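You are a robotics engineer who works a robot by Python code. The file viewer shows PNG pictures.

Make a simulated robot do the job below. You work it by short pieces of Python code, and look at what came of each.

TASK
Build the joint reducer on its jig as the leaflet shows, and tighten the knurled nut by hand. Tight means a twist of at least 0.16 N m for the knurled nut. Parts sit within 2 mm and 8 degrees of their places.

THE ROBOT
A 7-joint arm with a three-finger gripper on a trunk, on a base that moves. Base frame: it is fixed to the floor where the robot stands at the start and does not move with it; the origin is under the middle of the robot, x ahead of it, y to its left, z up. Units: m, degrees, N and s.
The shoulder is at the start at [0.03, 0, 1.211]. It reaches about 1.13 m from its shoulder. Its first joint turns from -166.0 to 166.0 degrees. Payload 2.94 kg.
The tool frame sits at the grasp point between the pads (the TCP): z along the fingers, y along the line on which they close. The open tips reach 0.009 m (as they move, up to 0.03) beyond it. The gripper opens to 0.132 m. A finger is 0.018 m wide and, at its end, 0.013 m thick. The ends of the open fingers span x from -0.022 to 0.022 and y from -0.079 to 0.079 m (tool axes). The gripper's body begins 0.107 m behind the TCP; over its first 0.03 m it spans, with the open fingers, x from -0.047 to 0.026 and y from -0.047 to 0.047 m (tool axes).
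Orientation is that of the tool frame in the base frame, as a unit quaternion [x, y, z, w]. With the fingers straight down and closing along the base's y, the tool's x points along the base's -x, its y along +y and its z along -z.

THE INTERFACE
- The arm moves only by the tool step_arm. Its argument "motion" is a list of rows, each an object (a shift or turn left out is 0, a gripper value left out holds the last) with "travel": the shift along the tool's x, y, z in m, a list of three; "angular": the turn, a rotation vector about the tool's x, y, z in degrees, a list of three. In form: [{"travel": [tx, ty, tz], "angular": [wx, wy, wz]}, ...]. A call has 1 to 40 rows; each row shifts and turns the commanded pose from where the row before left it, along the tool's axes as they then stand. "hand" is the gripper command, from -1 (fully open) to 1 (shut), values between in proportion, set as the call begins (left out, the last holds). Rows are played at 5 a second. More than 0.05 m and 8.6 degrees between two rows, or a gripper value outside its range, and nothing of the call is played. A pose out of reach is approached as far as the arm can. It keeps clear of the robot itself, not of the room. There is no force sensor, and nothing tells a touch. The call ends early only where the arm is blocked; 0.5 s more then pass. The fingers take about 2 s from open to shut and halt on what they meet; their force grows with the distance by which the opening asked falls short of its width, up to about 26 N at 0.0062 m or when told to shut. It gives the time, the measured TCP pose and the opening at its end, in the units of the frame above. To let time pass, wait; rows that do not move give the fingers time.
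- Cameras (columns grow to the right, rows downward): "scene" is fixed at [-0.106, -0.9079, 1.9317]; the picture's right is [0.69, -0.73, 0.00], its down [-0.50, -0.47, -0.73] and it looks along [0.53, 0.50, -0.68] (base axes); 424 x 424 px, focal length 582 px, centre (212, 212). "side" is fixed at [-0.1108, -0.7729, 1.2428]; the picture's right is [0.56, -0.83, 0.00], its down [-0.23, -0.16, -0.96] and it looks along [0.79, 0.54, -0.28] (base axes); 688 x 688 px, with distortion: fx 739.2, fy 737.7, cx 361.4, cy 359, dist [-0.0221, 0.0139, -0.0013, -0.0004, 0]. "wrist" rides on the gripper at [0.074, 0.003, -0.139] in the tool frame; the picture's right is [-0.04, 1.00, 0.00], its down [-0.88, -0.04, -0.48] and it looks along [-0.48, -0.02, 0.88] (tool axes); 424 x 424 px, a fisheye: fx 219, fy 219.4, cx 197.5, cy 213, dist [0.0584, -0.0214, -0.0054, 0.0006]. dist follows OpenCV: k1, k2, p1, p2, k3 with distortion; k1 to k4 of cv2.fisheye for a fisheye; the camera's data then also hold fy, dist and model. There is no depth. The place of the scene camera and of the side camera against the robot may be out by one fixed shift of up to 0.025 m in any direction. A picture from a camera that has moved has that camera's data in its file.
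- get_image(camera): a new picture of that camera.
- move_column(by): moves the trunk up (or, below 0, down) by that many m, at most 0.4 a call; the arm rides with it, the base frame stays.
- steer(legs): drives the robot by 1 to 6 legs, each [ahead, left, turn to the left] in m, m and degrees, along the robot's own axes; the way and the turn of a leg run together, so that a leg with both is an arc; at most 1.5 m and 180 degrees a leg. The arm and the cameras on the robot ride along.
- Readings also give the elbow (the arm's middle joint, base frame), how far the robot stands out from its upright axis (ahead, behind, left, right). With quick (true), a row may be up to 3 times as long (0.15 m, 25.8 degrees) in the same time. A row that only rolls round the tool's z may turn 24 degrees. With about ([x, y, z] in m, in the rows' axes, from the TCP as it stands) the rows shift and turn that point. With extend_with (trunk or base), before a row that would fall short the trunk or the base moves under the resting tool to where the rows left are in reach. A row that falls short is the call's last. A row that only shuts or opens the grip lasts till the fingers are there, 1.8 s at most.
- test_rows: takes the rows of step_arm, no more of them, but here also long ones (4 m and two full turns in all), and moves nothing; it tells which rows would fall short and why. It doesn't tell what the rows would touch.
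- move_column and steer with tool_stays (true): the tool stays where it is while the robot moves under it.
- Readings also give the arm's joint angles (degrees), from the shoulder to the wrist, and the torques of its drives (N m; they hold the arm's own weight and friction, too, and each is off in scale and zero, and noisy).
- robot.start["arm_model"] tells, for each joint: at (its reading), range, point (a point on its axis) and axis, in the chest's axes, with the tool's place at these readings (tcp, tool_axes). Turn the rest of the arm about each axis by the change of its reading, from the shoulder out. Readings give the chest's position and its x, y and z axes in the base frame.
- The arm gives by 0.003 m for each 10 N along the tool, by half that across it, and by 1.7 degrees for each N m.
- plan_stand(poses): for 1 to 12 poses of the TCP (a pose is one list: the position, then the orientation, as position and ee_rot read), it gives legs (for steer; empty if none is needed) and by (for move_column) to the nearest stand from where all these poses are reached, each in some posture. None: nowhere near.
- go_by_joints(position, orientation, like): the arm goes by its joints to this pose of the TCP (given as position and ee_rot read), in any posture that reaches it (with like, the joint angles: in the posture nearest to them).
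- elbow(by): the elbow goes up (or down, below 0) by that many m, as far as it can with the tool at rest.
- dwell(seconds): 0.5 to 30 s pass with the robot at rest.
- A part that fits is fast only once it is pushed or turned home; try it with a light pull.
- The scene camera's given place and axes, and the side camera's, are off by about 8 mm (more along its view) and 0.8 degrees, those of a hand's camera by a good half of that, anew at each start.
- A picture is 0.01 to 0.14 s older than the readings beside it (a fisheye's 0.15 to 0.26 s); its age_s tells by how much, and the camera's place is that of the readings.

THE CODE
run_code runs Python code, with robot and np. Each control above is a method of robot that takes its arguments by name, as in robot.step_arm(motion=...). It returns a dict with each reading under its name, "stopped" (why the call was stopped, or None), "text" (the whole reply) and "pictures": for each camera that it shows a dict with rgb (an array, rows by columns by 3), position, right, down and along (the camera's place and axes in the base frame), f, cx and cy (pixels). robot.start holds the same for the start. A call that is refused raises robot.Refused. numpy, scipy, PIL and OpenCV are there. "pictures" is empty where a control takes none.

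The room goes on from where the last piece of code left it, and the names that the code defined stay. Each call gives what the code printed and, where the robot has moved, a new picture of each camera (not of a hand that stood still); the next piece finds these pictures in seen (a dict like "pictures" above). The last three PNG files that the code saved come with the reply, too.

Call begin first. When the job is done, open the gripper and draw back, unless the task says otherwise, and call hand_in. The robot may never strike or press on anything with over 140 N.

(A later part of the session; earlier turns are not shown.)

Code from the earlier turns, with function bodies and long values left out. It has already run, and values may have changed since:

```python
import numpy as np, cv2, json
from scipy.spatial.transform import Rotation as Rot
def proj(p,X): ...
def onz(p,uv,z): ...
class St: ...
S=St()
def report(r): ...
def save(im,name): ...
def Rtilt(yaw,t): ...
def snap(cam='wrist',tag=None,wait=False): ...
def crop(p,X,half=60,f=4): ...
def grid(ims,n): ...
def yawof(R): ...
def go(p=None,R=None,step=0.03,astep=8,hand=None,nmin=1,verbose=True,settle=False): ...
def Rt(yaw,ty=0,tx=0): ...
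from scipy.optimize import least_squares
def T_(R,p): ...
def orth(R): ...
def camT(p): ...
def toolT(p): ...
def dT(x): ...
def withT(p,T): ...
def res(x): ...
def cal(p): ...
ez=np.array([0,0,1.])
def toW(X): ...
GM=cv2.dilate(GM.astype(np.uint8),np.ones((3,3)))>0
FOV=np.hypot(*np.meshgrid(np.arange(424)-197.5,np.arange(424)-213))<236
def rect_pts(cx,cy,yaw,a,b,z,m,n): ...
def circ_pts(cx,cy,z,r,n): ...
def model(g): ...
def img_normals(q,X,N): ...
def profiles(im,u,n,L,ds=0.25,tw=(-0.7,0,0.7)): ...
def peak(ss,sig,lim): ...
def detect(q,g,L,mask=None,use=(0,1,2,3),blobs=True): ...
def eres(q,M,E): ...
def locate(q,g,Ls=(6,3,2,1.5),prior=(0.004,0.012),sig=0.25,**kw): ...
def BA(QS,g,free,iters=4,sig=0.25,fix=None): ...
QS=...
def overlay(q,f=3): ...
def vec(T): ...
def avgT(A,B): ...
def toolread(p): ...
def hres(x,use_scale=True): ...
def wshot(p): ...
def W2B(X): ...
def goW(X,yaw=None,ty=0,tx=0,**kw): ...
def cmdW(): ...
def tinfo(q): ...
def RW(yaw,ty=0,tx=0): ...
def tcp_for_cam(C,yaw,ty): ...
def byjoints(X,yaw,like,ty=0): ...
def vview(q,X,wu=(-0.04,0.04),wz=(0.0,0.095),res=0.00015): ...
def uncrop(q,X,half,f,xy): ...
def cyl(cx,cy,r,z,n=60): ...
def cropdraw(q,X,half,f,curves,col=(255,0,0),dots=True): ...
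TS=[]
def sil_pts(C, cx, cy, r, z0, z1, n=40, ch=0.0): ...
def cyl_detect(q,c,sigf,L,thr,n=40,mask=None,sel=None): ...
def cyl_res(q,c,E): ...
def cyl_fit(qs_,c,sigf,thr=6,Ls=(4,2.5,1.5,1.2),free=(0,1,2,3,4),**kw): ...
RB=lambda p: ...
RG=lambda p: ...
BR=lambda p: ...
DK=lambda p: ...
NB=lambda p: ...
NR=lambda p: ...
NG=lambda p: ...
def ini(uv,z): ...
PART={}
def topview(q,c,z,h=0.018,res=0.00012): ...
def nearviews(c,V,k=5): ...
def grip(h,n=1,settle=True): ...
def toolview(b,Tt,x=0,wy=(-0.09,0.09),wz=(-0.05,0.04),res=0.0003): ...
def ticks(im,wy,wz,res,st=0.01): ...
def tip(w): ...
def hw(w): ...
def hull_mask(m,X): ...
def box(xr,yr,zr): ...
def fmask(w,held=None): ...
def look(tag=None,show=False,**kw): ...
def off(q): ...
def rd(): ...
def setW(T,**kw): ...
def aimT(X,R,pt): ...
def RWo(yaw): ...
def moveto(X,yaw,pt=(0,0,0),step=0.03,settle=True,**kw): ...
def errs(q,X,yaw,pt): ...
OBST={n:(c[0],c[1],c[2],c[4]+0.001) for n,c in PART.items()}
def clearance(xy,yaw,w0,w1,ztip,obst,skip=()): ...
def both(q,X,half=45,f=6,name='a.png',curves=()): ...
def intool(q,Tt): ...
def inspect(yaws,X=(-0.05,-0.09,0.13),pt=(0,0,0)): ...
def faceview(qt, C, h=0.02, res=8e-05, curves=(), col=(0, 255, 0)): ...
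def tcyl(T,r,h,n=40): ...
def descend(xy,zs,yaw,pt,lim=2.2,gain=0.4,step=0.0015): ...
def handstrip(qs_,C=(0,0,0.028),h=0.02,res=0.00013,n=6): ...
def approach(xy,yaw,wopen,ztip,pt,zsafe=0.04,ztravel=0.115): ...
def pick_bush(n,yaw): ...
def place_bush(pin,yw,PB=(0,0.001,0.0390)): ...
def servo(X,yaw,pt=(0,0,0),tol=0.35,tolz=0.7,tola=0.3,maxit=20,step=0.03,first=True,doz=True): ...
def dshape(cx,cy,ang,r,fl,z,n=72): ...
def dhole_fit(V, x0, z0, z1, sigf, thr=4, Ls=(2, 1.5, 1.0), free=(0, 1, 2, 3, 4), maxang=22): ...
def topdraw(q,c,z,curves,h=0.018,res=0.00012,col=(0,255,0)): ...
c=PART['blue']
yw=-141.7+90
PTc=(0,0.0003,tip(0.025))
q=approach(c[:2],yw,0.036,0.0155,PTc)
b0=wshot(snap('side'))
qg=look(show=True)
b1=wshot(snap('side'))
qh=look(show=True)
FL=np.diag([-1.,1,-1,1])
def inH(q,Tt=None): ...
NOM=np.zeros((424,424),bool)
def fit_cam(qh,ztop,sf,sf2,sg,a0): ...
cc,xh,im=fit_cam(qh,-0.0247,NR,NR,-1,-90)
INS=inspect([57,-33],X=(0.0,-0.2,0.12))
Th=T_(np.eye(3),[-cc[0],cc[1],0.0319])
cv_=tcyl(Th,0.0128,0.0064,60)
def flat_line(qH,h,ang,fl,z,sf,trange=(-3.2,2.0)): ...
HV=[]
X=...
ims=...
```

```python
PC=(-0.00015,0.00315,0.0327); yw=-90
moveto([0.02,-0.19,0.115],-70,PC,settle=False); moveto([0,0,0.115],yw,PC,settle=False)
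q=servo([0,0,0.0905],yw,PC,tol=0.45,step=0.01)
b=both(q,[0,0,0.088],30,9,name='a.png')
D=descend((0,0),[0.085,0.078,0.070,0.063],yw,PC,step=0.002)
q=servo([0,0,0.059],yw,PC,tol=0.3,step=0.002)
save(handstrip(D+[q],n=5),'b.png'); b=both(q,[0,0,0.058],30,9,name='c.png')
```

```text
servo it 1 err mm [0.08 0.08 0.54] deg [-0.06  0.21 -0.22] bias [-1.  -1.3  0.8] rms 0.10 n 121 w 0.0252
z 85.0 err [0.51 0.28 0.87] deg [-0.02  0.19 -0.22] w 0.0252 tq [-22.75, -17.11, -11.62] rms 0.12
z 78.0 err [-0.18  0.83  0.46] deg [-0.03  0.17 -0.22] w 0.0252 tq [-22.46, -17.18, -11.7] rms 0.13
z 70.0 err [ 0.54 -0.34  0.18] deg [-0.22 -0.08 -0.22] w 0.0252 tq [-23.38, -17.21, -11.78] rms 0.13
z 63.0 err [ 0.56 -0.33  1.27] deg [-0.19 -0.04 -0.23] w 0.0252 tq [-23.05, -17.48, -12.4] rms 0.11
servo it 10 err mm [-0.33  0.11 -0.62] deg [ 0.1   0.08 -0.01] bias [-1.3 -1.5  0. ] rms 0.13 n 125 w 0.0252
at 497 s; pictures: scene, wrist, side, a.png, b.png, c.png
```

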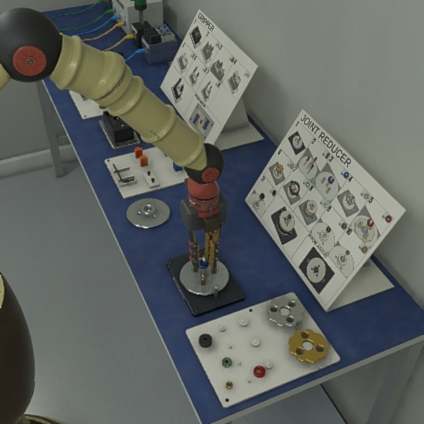

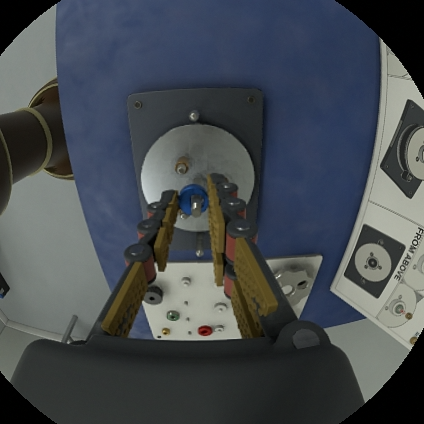

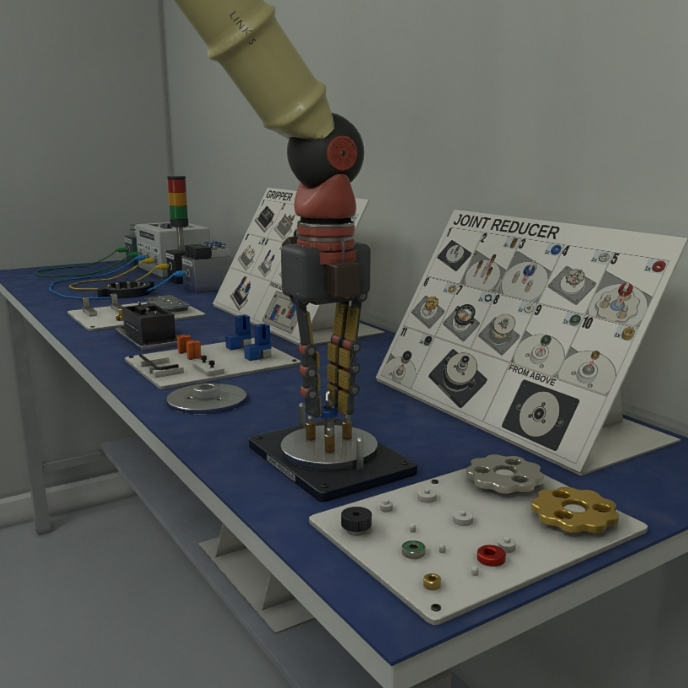

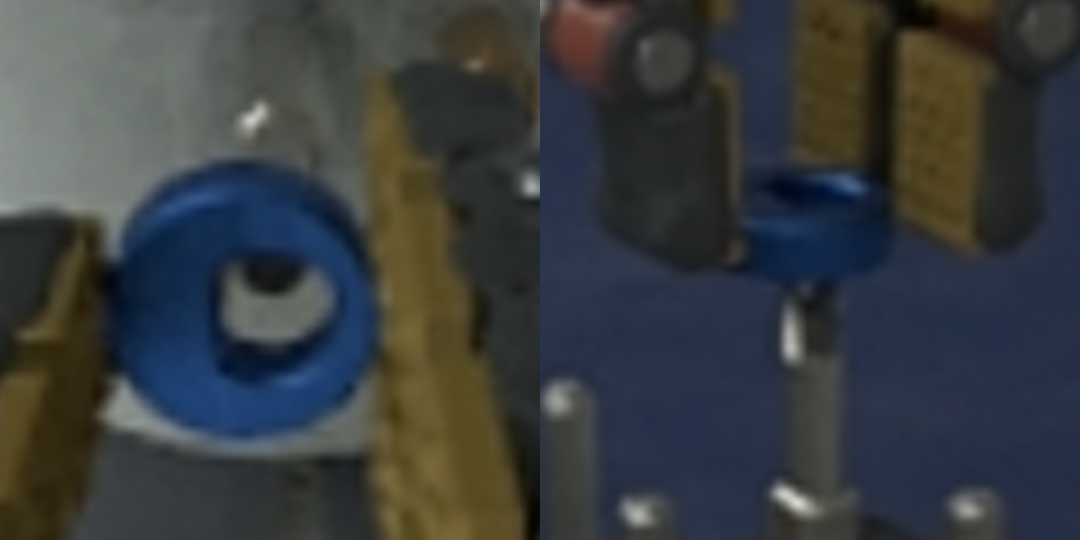

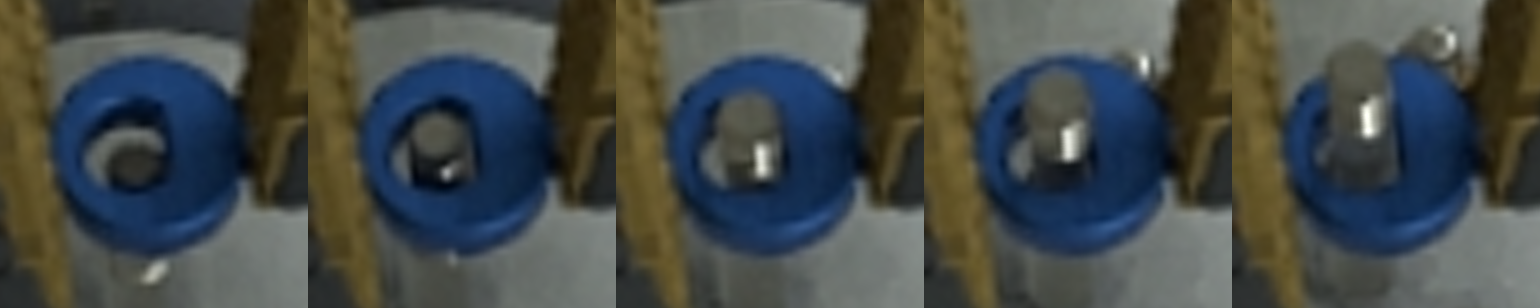

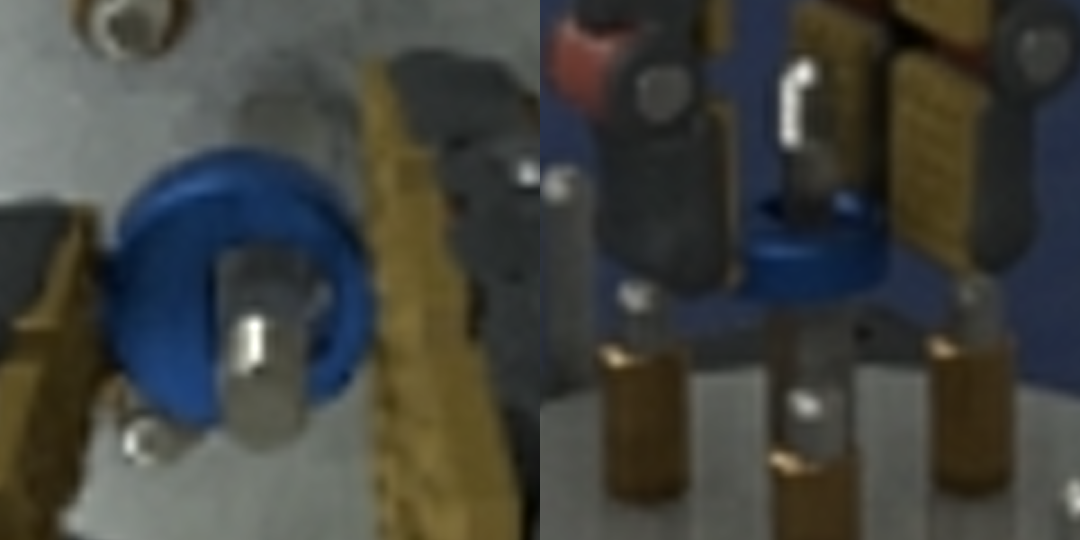

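```python
D=descend((0,0),[0.0555,0.053,0.050,0.047],yw,PC,step=0.001,lim=2.0)
save(handstrip([q]+D,n=5),'b.png'); b=both(D[-1],[0,0,0.05],30,9,name='c.png')
```

```text
z 55.5 err [-0.16  0.35 -0.08] deg [ 0.11  0.09 -0.01] w 0.0252 tq [-23.39, -17.02, -10.92] rms 0.11
z 53.0 err [-0.14  0.03  0.93] deg [ 0.3   0.09 -0.03] w 0.0252 tq [-23.13, -16.84, -11.15] rms 0.10
z 50.0 err [-0.15  0.04  2.15] deg [ 0.25 -0.06 -0.02] w 0.0252 tq [-22.7, -16.31, -10.0] rms 0.13
LAG
at 502 s; pictures: scene, wrist, side, b.png, c.png
```

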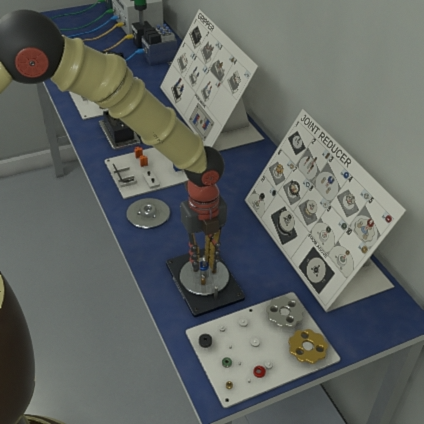

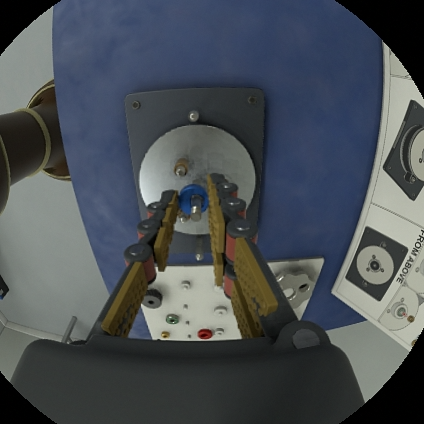

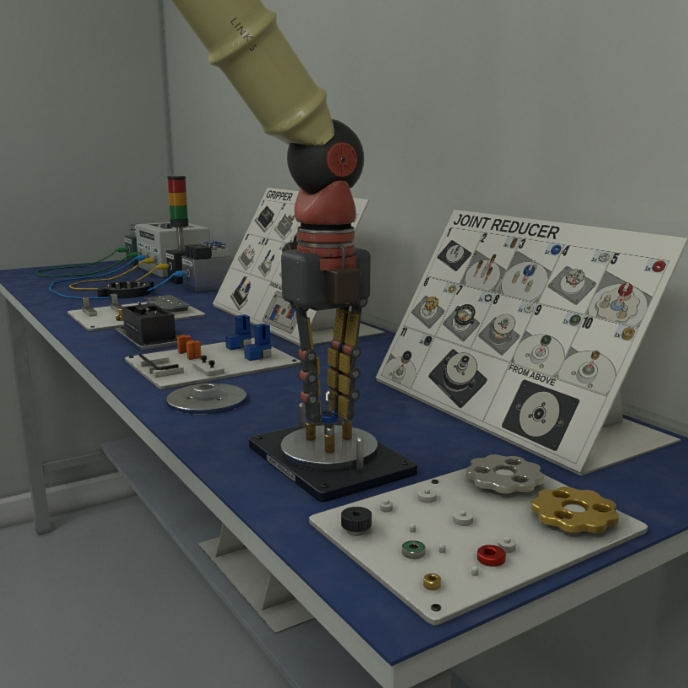

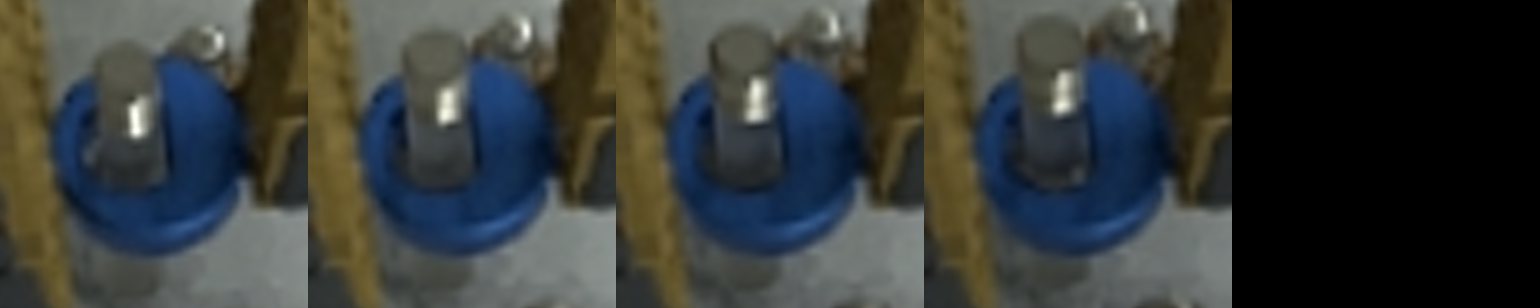

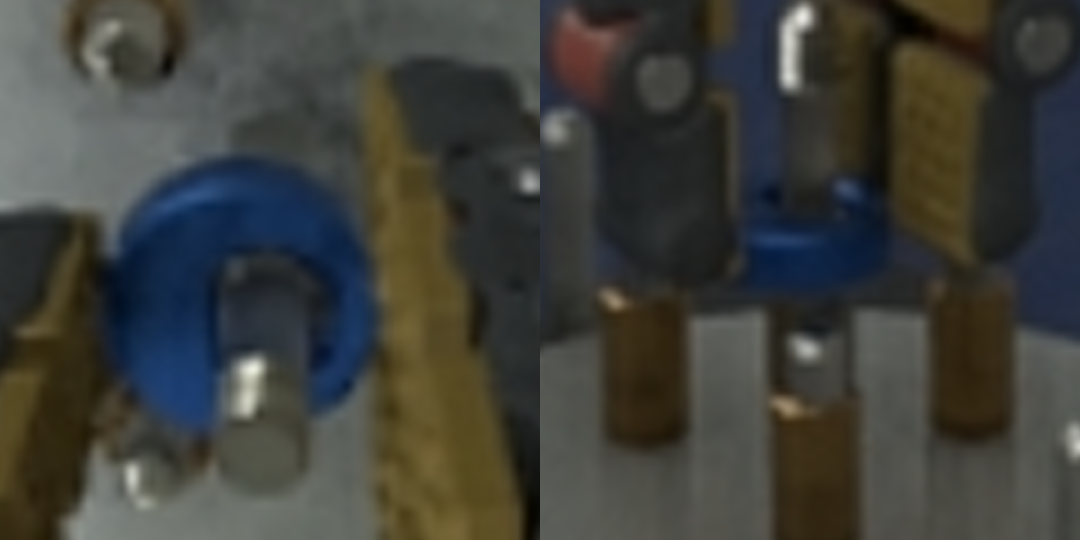

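```python
D=descend((0,0),[0.0485,0.047],yw,PC,step=0.001,lim=3.0)
save(handstrip([q]+D,n=3),'b.png'); b=both(D[-1],[0,0,0.05],30,9,name='c.png')
```

```text
z 48.5 err [-0.14  0.07  0.96] deg [ 0.3   0.04 -0.05] w 0.0252 tq [-22.86, -16.79, -11.18] rms 0.12
z 47.0 err [-0.01  0.19 -0.11] deg [ 0.25  0.25 -0.05] w 0.0252 tq [-23.23, -17.78, -13.14] rms 0.12
at 504 s; pictures: scene, wrist, side, b.png, c.png
```

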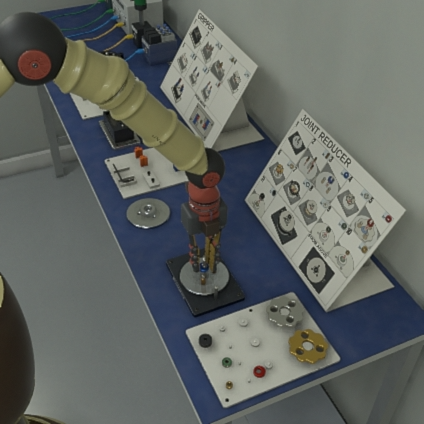

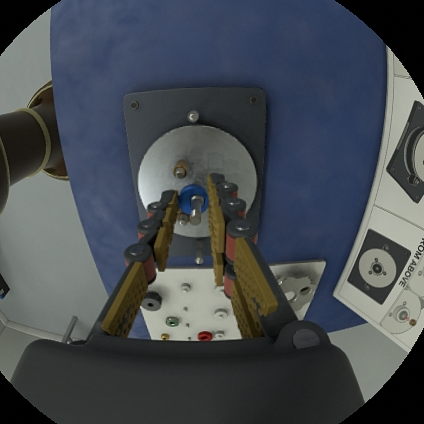

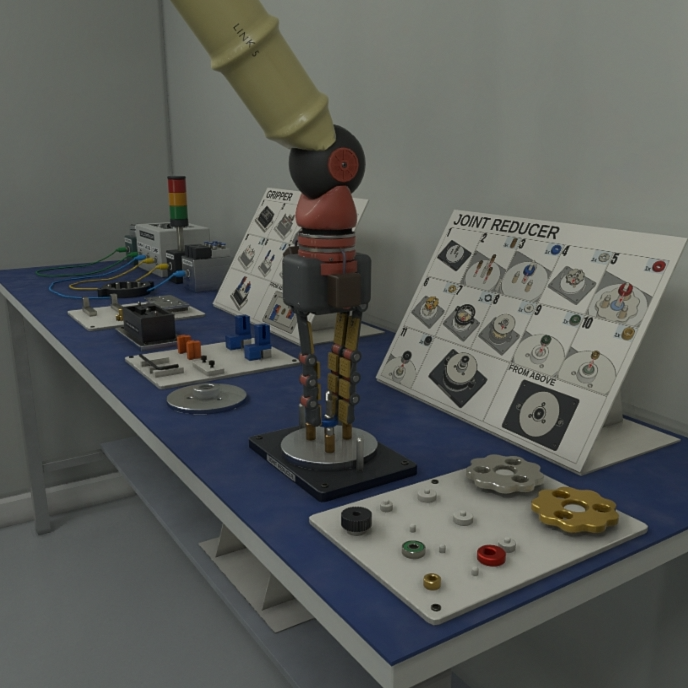

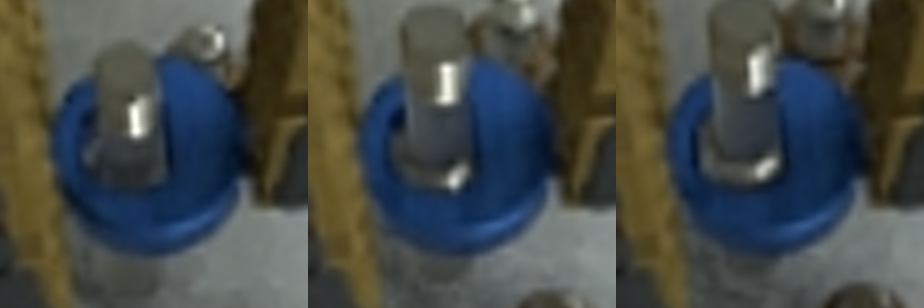

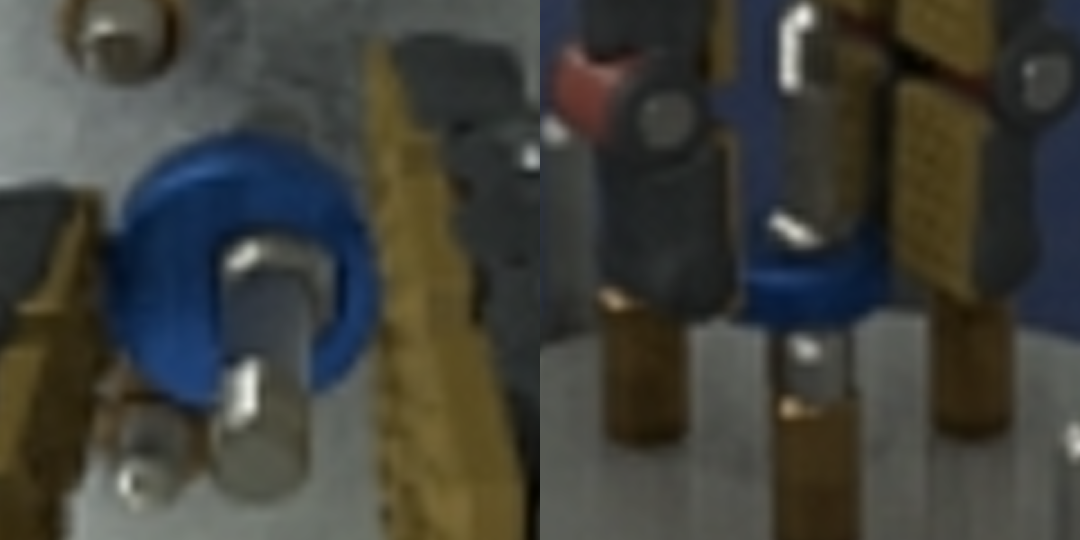

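```python
print(grip(hw(0.031))); S.held=None
b0=wshot(snap('side'))
moveto([0,0,0.065],yw,PC,step=0.004,settle=False); moveto([0,0,0.105],yw,PC)
q=look(show=True); b=both(q,[0,0,0.035],35,8,name='a.png',curves=[cyl(-0.0025,0,0.0128,z,40) for z in (0.0228,0.0292)])
```

```text
0.0311
tool mm [ -3.02   1.46 138.49] -cmd [1.35 3.26 0.75] rot [-0.26  0.12 -0.32] rms 0.10 n 129 w 0.0311
at 509 s; pictures: scene, wrist, side, a.png
```

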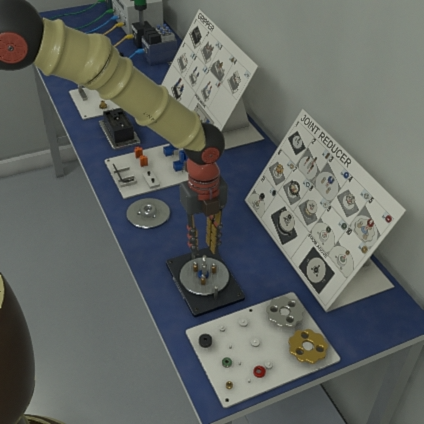

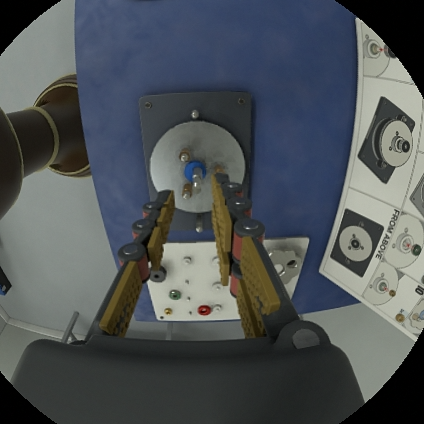

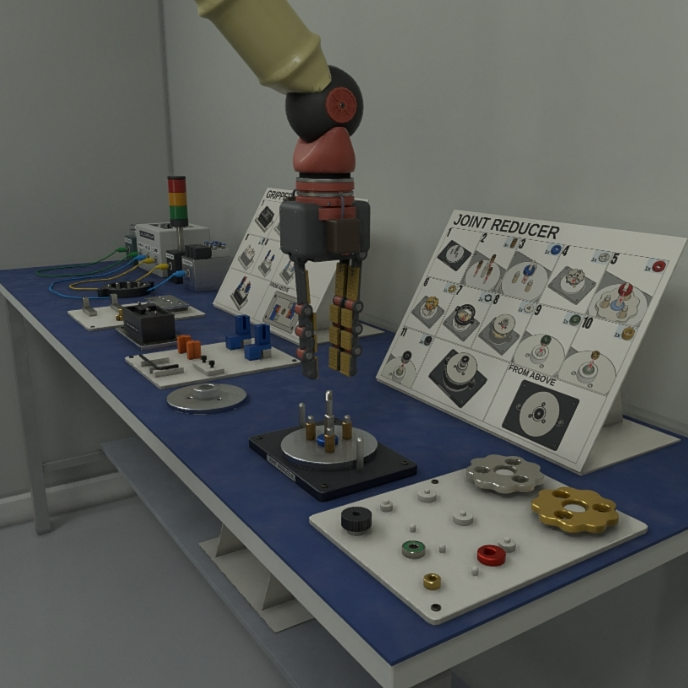

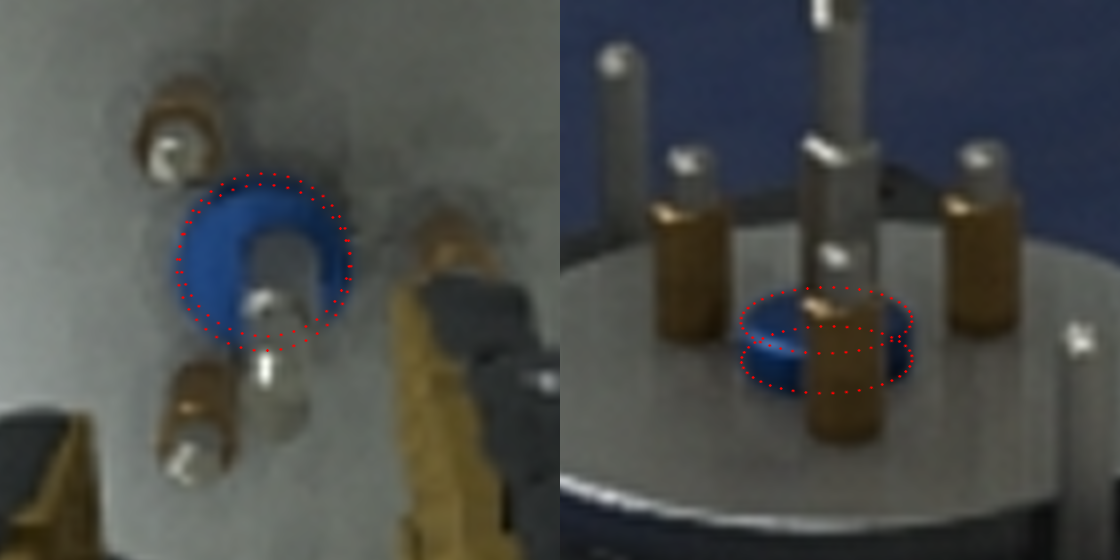

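```python
def gdetect(q,X,N,L,thr,mask=None,sigf=None,tw=(-0.4,0,0.4)):
    u,nn=img_normals(q,X,N); H=q['rgb'].shape[0]; ok=(u>4).all(1)&(u<H-5).all(1)&(((X-q['position'])@q['along'])>0.02)
    if q['cam']=='wrist':
        ui=np.clip(np.round(u).astype(int),0,423); m=q.get('mask',GM) if mask is None else mask; ok&=~m[ui[:,1],ui[:,0]]&FOV[ui[:,1],ui[:,0]]
    ss,pr=profiles(q['rgb'].astype(np.float32),u,nn,L+3,tw=tw)
    if sigf is None:
        k0=len(ss)//2; k=int((L*0.5+1.2)*4); dv=pr[:,k0+k]-pr[:,k0-k]; dv/=np.linalg.norm(dv,axis=1)[:,None]+1e-6; sig=(pr*dv[:,None,:]).sum(-1)
    else: sig=sigf(pr)
    s0,amp,k=peak(ss,sig,L); return ok&(amp>thr),u+nn*s0[:,None],nn
def shape_fit(V,shape,x0,free,Ls=(2.5,1.5,1.0),thr=8,scale=None,show=False,**kw):
    # shape(x) -> X (n,2), N (n,2), z0, z1 (scalars or arrays)
    x=dict(x0)
    def pts(q,x,face=None):
        X,N,z0,z1=shape(x)[:4]
        if face is None: face=((q['position'][:2]-X)*N).sum(1)>0
        return np.c_[X,np.where(face,z0,z1)],np.c_[N,np.zeros(len(N))],face
    for L in Ls:
        Es=[]
        for q in V:
            X,N,face=pts(q,x); ok,u,nn=gdetect(q,X,N,L,thr,**kw)
            sh=shape(x)
            if len(sh)>4: ok&=sh[4](q,X,N,face)
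            Es.append((q,ok,u,nn,face))
        def f(y):
            xx=dict(x); xx.update(zip(free,y)); return np.concatenate([((proj(q,pts(q,xx,face)[0])-u)*nn).sum(1)[ok] for q,ok,u,nn,face in Es])
        so=least_squares(f,[x[k] for k in free],loss='cauchy',f_scale=0.2*L+0.05,x_scale=[0.02 if k.startswith('ph') else 1e-3 for k in free]); x.update(zip(free,map(float,so.x)))
    print({k:round(np.degrees(x[k]) if k.startswith('ph') else x[k]*1000,2) for k in free},'rms %.2f n %d'%(1.48*np.median(np.abs(so.fun)),len(so.fun)))
    return x
def disc_outline(x,n=180):
    t=np.arange(n)*2*np.pi/n; k=np.array([9,18,27])[:,None]; a=np.array([x['a1'],x['a2'],x['a3']])[:,None]
    r=x['r0']+(a*np.cos(k*t)).sum(0); dr=-(a*k*np.sin(k*t)).sum(0); th=t+x['ph']+x['phl']
    er=np.stack([np.cos(th),np.sin(th)],1); et=np.stack([-np.sin(th),np.cos(th)],1); N=er*r[:,None]-et*dr[:,None]
    return er*r[:,None]+[x['cx'],x['cy']],N/np.linalg.norm(N,axis=1)[:,None]
def hole(cx,cy,r,n=30):
    t=np.arange(n)*2*np.pi/n; e=np.stack([np.cos(t),np.sin(t)],1); return e*r+[cx,cy],-e
def disc_shape(x):
    P_=[disc_outline(x)]+[hole(x['cx']+x['rp']*np.cos(x['ph']+k*2*np.pi/3),x['cy']+x['rp']*np.sin(x['ph']+k*2*np.pi/3),x['rh']) for k in range(3)]
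    if x.get('centre'): P_.append(hole(x['cx'],x['cy'],x['rc'],40))
    return np.vstack([p[0] for p in P_]),np.vstack([p[1] for p in P_]),x['z1']-x['th'],x['z1']
def shape_curves(shape,x,both_=True):
    X,N,z0,z1=shape(x)[:4]; return [np.c_[X,z+np.zeros(len(X))] for z in ((z0,z1) if both_ else (z1,))]
g0=dict(cx=0.1238,cy=-0.2703,ph=np.radians(75),phl=np.radians(20),r0=0.0405,a1=0.0022,a2=-0.0003,a3=0,rp=0.0255,rh=0.0087,rc=0.0132,z1=0.0203,th=0.0066)
fr=['cx','cy','ph','phl','r0','a1','a2','a3','rp','rh']
VG=[TS[i] for i in (2,3,6,7,8)]+[QS[i] for i in (20,23)]
XG=shape_fit(VG,disc_shape,g0,fr+['z1','th'],Ls=(3,2,1.5,1))
VS=[TS[i] for i in (2,3,7,8,9)]+[QS[i] for i in (22,23)]
XS=shape_fit(VS,disc_shape,dict(XG,cx=0.1237,cy=-0.1705,ph=np.radians(24),phl=0),['cx','cy','ph','phl','rp','rh'],Ls=(3,2,1.5,1))
save(grid([topdraw(q,(x['cx'],x['cy']),0.0203,shape_curves(disc_shape,x,False),0.05,0.00018) for x,q in ((XG,TS[3]),(XG,TS[7]),(XS,TS[2]),(XS,TS[8]))],2),'a.png')
```

```text
{'cx': 124.77, 'cy': -270.17, 'ph': np.float64(74.96), 'phl': np.float64(19.98), 'r0': 40.56, 'a1': 2.5, 'a2': -0.25, 'a3': -0.05, 'rp': 25.53, 'rh': 8.94, 'z1': 20.73, 'th': 7.27} rms 0.27 n 1789
{'cx': 124.86, 'cy': -170.19, 'ph': np.float64(24.91), 'phl': np.float64(0.12), 'rp': 25.49, 'rh': 8.87} rms 0.32 n 1543
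at 509 s; pictures: a.png
```

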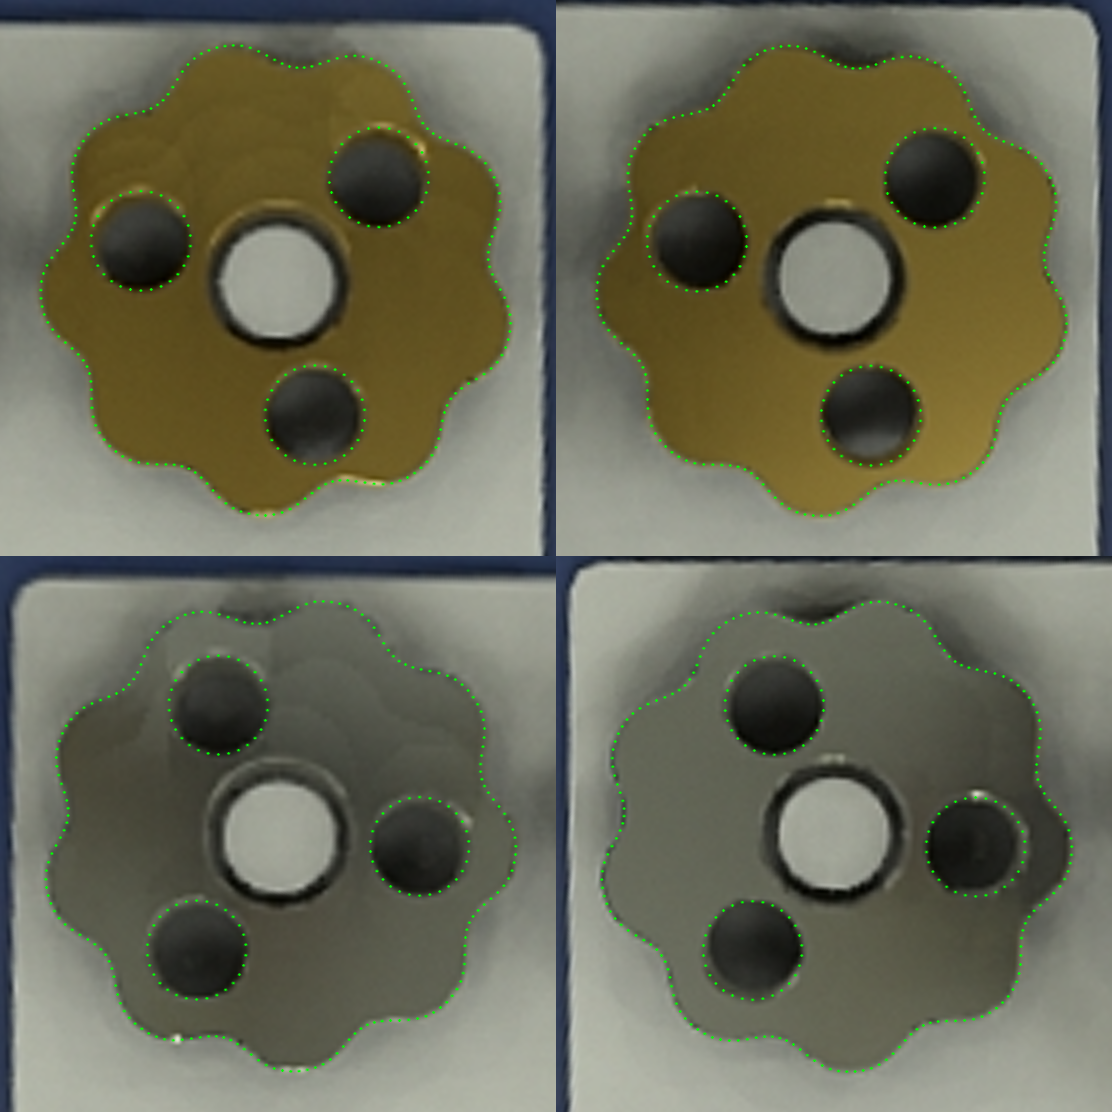

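```python
OBST.pop('blue')
def pick_disc(x,lobe_deg):
    yw=lobe_deg+90; yw=(yw+180)%360-180; xy=(x['cx'],x['cy']); pt=(0,0.0013,tip(0.083))
    q=approach(xy,yw,0.096,0.0145,pt,zsafe=0.035); b0=wshot(snap('side'))
    print(grip(hw(0.087)),grip(hw(0.081)),grip(hw(0.074))); S.held=(0,0.0013,0.044,0.018,0.028)
    qg=look(show=True); b1=wshot(snap('side'))
    moveto([*xy,0.028],yw,pt,step=0.002,settle=False); moveto([*xy,0.06],yw,pt,step=0.01,settle=False); moveto([xy[0]-0.02,xy[1],0.12],yw,pt,step=0.02)
    X=[*xy,0.02]; save(grid([crop(v,X,80,2.8) for v in (q,qg,b0,b1)],4),'b.png')
    top=np.linalg.inv(qg['tool'])@[*xy,x['z1'],1]; print('top in tool',top[:3]*1000)
    return yw,top,qg
yw,top,qg=pick_disc(XS,24.9+160)
```

```text
servo it 1 err mm [ 0.13 -0.43  0.23] deg [0.08 0.03 0.03] bias [-0.4 -0.9 -0.2] rms 0.12 n 93 w 0.096
servo it 8 err mm [ 0.12 -0.11 -0.69] deg [ 0.06 -0.02  0.04] bias [-0.9 -0.6 -0.2] rms 0.09 n 64 w 0.096
0.0867 0.0841 0.0841
tool mm [ 123.06 -170.87   40.33] -cmd [0.53 0.11 0.44] rot [-0.13  0.41 -0.29] rms 0.10 n 58 w 0.0841
top in tool [ 0.4796  1.9121 19.5892]
at 535 s; pictures: scene, wrist, side, b.png
```

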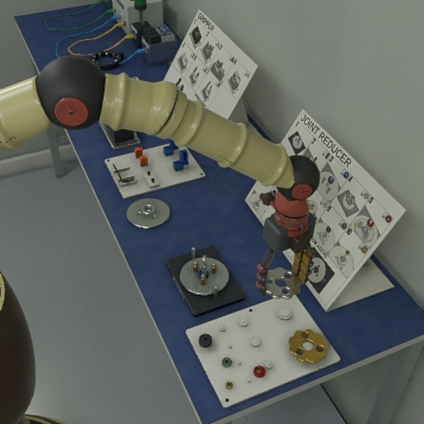

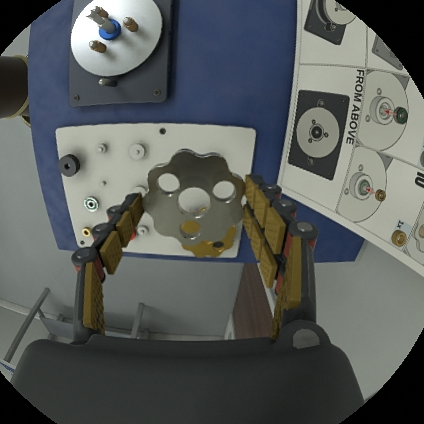

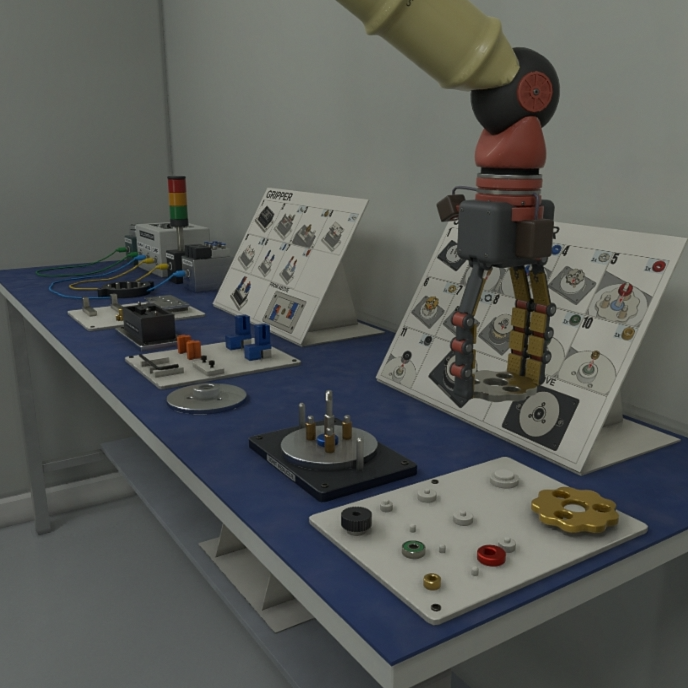

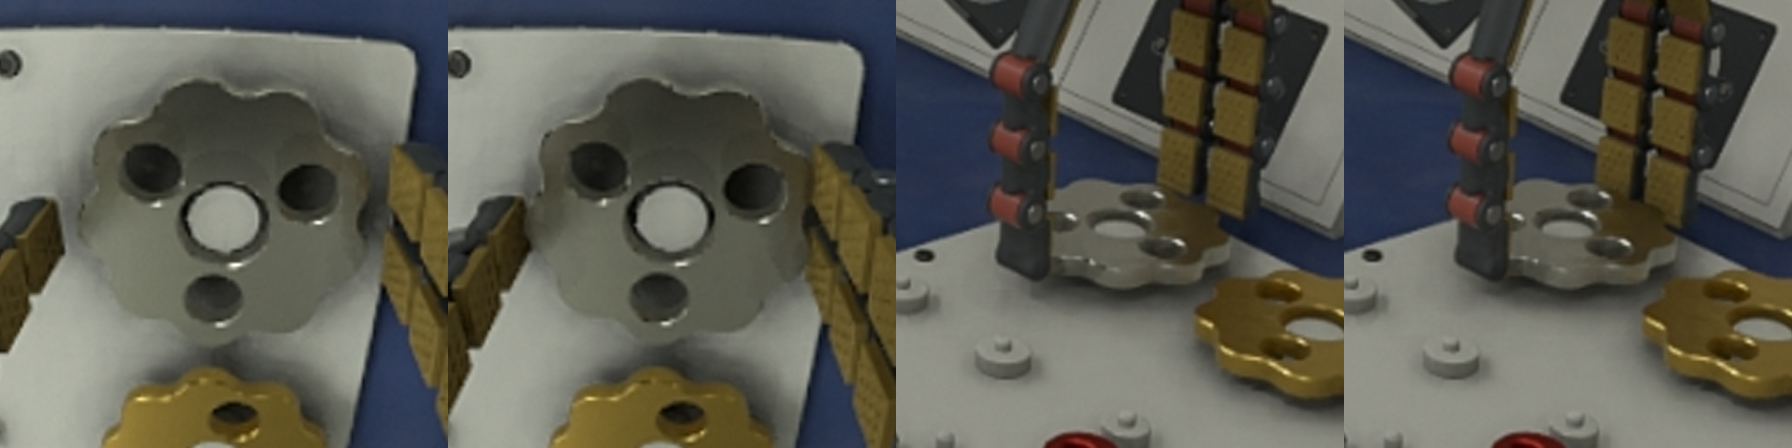

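```python
def tiltR(x): return Rot.from_rotvec([x.get('phx',0),x.get('phy',0),0]).as_matrix()
def to3(x,X):
    c0=np.array([x['cx'],x['cy'],x['z1']]); return (X-c0)@tiltR(x).T+c0
def shape_fit(V,shape,x0,free,Ls=(2.5,1.5,1.0),thr=8,prior=None,**kw):
    x=dict(x0)
    def pts(q,x,face=None):
        X,N,z0,z1=shape(x)[:4]; N3=np.c_[N,np.zeros(len(N))]@tiltR(x).T
        if face is None: face=((q['position']-to3(x,np.c_[X,z1+np.zeros(len(X))]))*N3).sum(1)>0
        return to3(x,np.c_[X,np.where(face,z0,z1)]),N3,face
    for L in Ls:
        Es=[]
        for q in V:
            X,N,face=pts(q,x); ok,u,nn=gdetect(q,X,N,L,thr,**kw); sh=shape(x)
            if len(sh)>4: ok&=sh[4](q,X,N,face)
            if 'sel' in q: ok&=q['sel'](X,N,face)
            Es.append((q,ok,u,nn,face))
        def f(y):
            xx=dict(x); xx.update(zip(free,y)); r=[((proj(q,pts(q,xx,face)[0])-u)*nn).sum(1)[ok] for q,ok,u,nn,face in Es]
            if prior: r.append([0.25*(xx[k]-x0[k])/s_ for k,s_ in prior.items() for _ in range(1)])
            return np.concatenate(r)
        so=least_squares(f,[x[k] for k in free],loss='cauchy',f_scale=0.2*L+0.05,x_scale=[0.02 if k.startswith('ph') else 1e-3 for k in free]); x.update(zip(free,map(float,so.x)))
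    print({k:round(float(np.degrees(x[k]) if k.startswith('ph') else x[k]*1000),2) for k in free},'rms %.2f n %d'%(1.48*np.median(np.abs(so.fun)),len(so.fun)))
    return x
def shape_curves(shape,x,both_=True):
    X,N,z0,z1=shape(x)[:4]; return [to3(x,np.c_[X,z+np.zeros(len(X))]) for z in ((z0,z1) if both_ else (z1,))]
def sil_curve(shape,x,q):
    X,N,z0,z1=shape(x)[:4]; face=((q['position'][:2]-X)*N).sum(1)>0; return [to3(x,np.c_[X,np.where(face,z0,z1)])]
def inspectH(poses):
    Wv=[];Sv=[]
    for X,y in poses:
        moveto(X,y); q=look(); b=wshot(snap('side')); a=inH(q); a['mask']=fmask(q['w']); Wv.append(a); Sv.append(inH(b,q['tool']))
    return Wv,Sv
def side_sel(w):
    def sel(X,N,face): return np.abs(X[:,1])<w/2-0.008
    return sel
moveto([0.0,0.0,0.16],-110,settle=False)
Wv,Sv=inspectH([((0.05,0.10,0.145),-123),((0.09,0.04,0.12),-123)])
for b in Sv: b['sel']=side_sel(0.084)
xh0=dict(XS,cx=-top[0],cy=top[1],z1=-top[2],ph=np.radians(24.9-yw),phx=0,phy=0,centre=True,rc=0.0133)
XH=shape_fit(Wv,disc_shape,xh0,['cx','cy','ph','rc','rh'])
XH2=shape_fit(Wv+Sv,disc_shape,XH,['cx','cy','ph','z1','phx','phy'],thr=6)
save(grid([cropdraw(v,[0,0,-0.02],65,5,sil_curve(disc_shape,XH2,v),(0,255,0)) for v in Wv+Sv],2),'a.png')
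```

```text
{'cx': -1.19, 'cy': 1.4, 'ph': 109.97, 'rc': 13.39, 'rh': 9.04} rms 0.33 n 488
{'cx': -0.95, 'cy': 1.3, 'ph': 110.15, 'z1': -20.11, 'phx': 0.11, 'phy': -0.49} rms 0.33 n 884
at 540 s; pictures: scene, wrist, side, a.png
```

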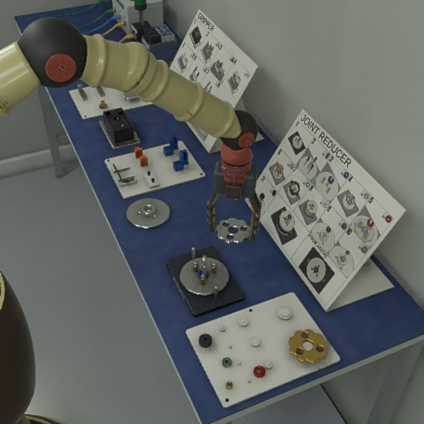

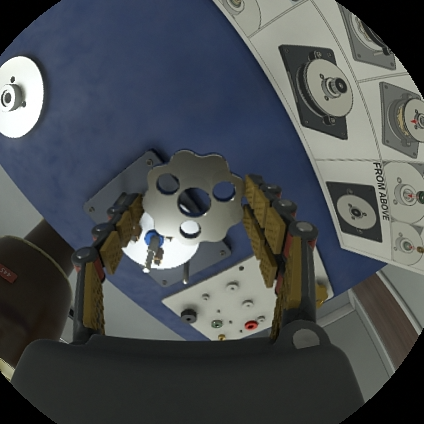

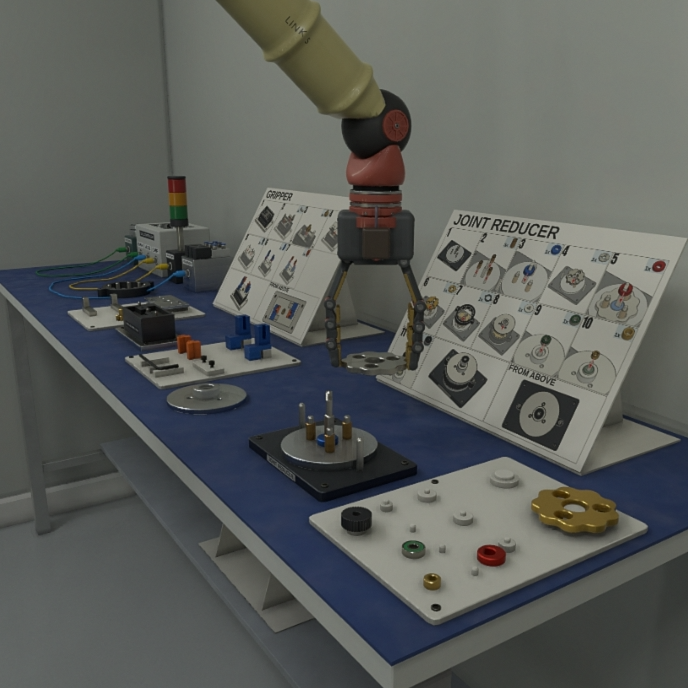

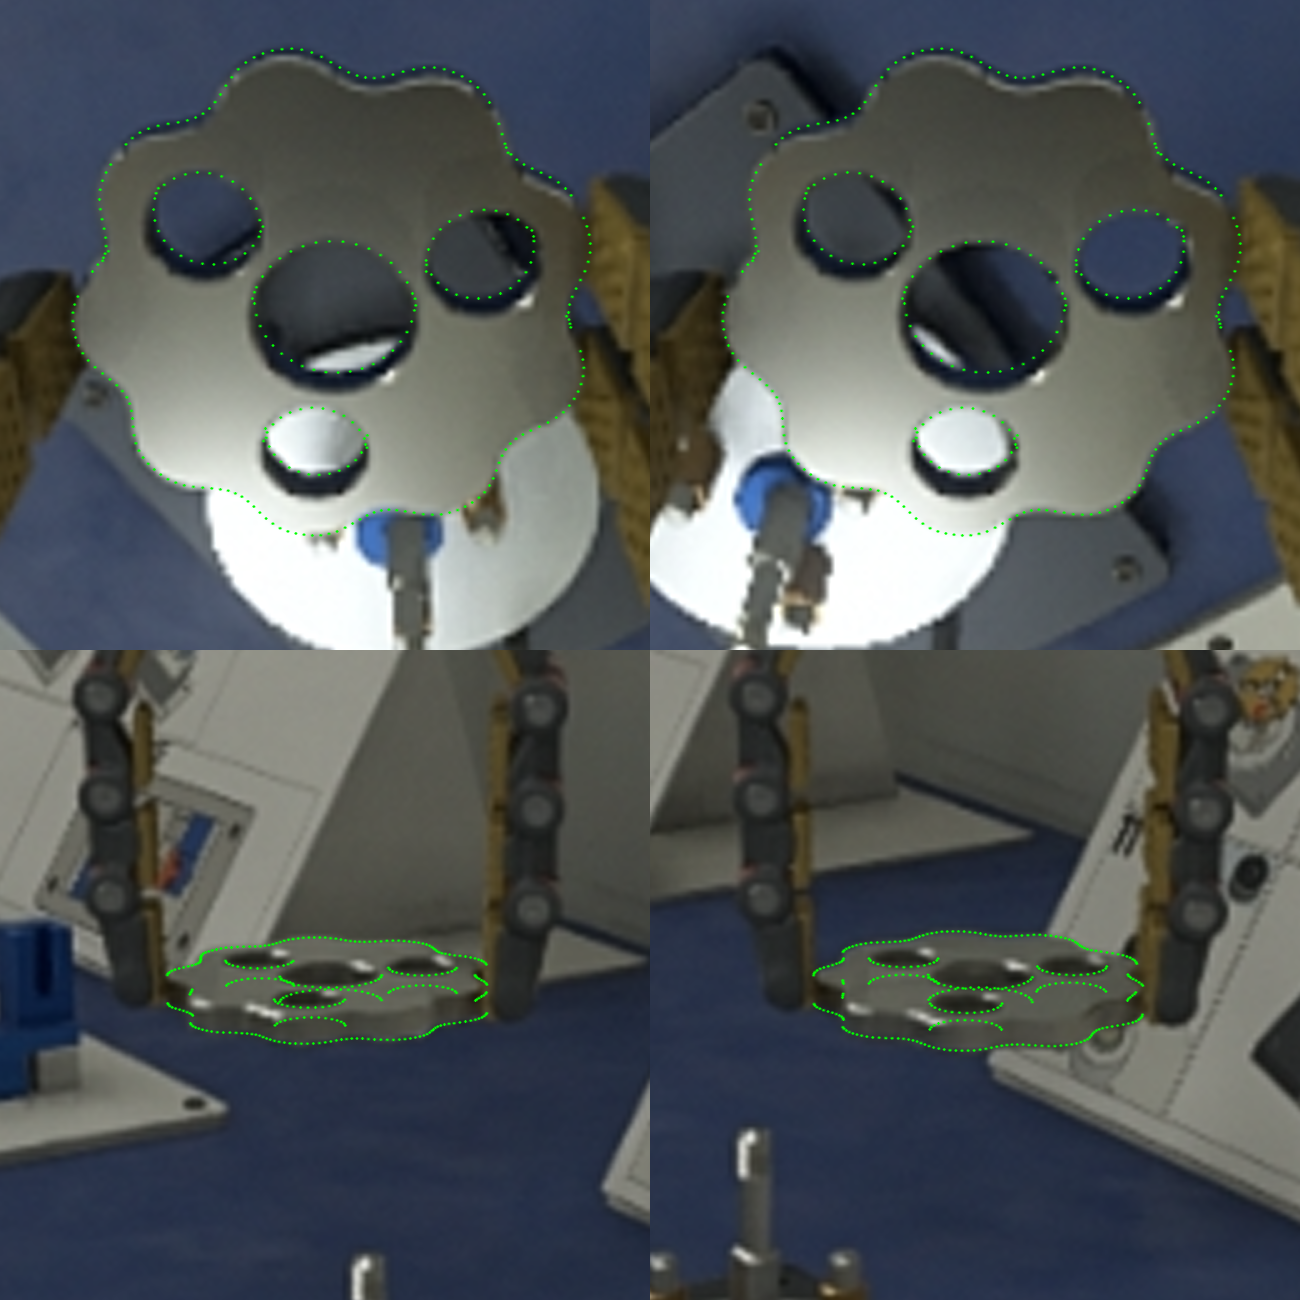

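```python
PD=(0.001,0.00133,0.0276); yw=-110.05; xy=(-0.0025,0)
moveto([0.03,0.02,0.115],yw,PD,settle=False)
q=servo([*xy,0.095],yw,PD,tol=0.8,tolz=1,step=0.02)
q=servo([*xy,0.055],yw,PD,tol=0.5,tolz=1,step=0.005)
q=servo([*xy,0.046],yw,PD,tol=0.35,step=0.003)
b=both(q,[0,0,0.045],70,4.5,name='a.png')
```

```text
servo it 1 err mm [ 0.22  0.46 -0.09] deg [-0.13  0.13 -0.09] bias [-0.3 -0.3 -0.6] rms 0.09 n 152 w 0.0841
servo it 1 err mm [ 0.35  0.3  -0.61] deg [-0.05  0.09 -0.14] bias [-1.1 -1.1  0.2] rms 0.09 n 147 w 0.0841
servo it 2 err mm [-0.1  -0.12  0.58] deg [ 0.08 -0.05  0.09] bias [-0.2 -1.1  0.9] rms 0.12 n 142 w 0.0841
at 551 s; pictures: scene, wrist, side, a.png
```

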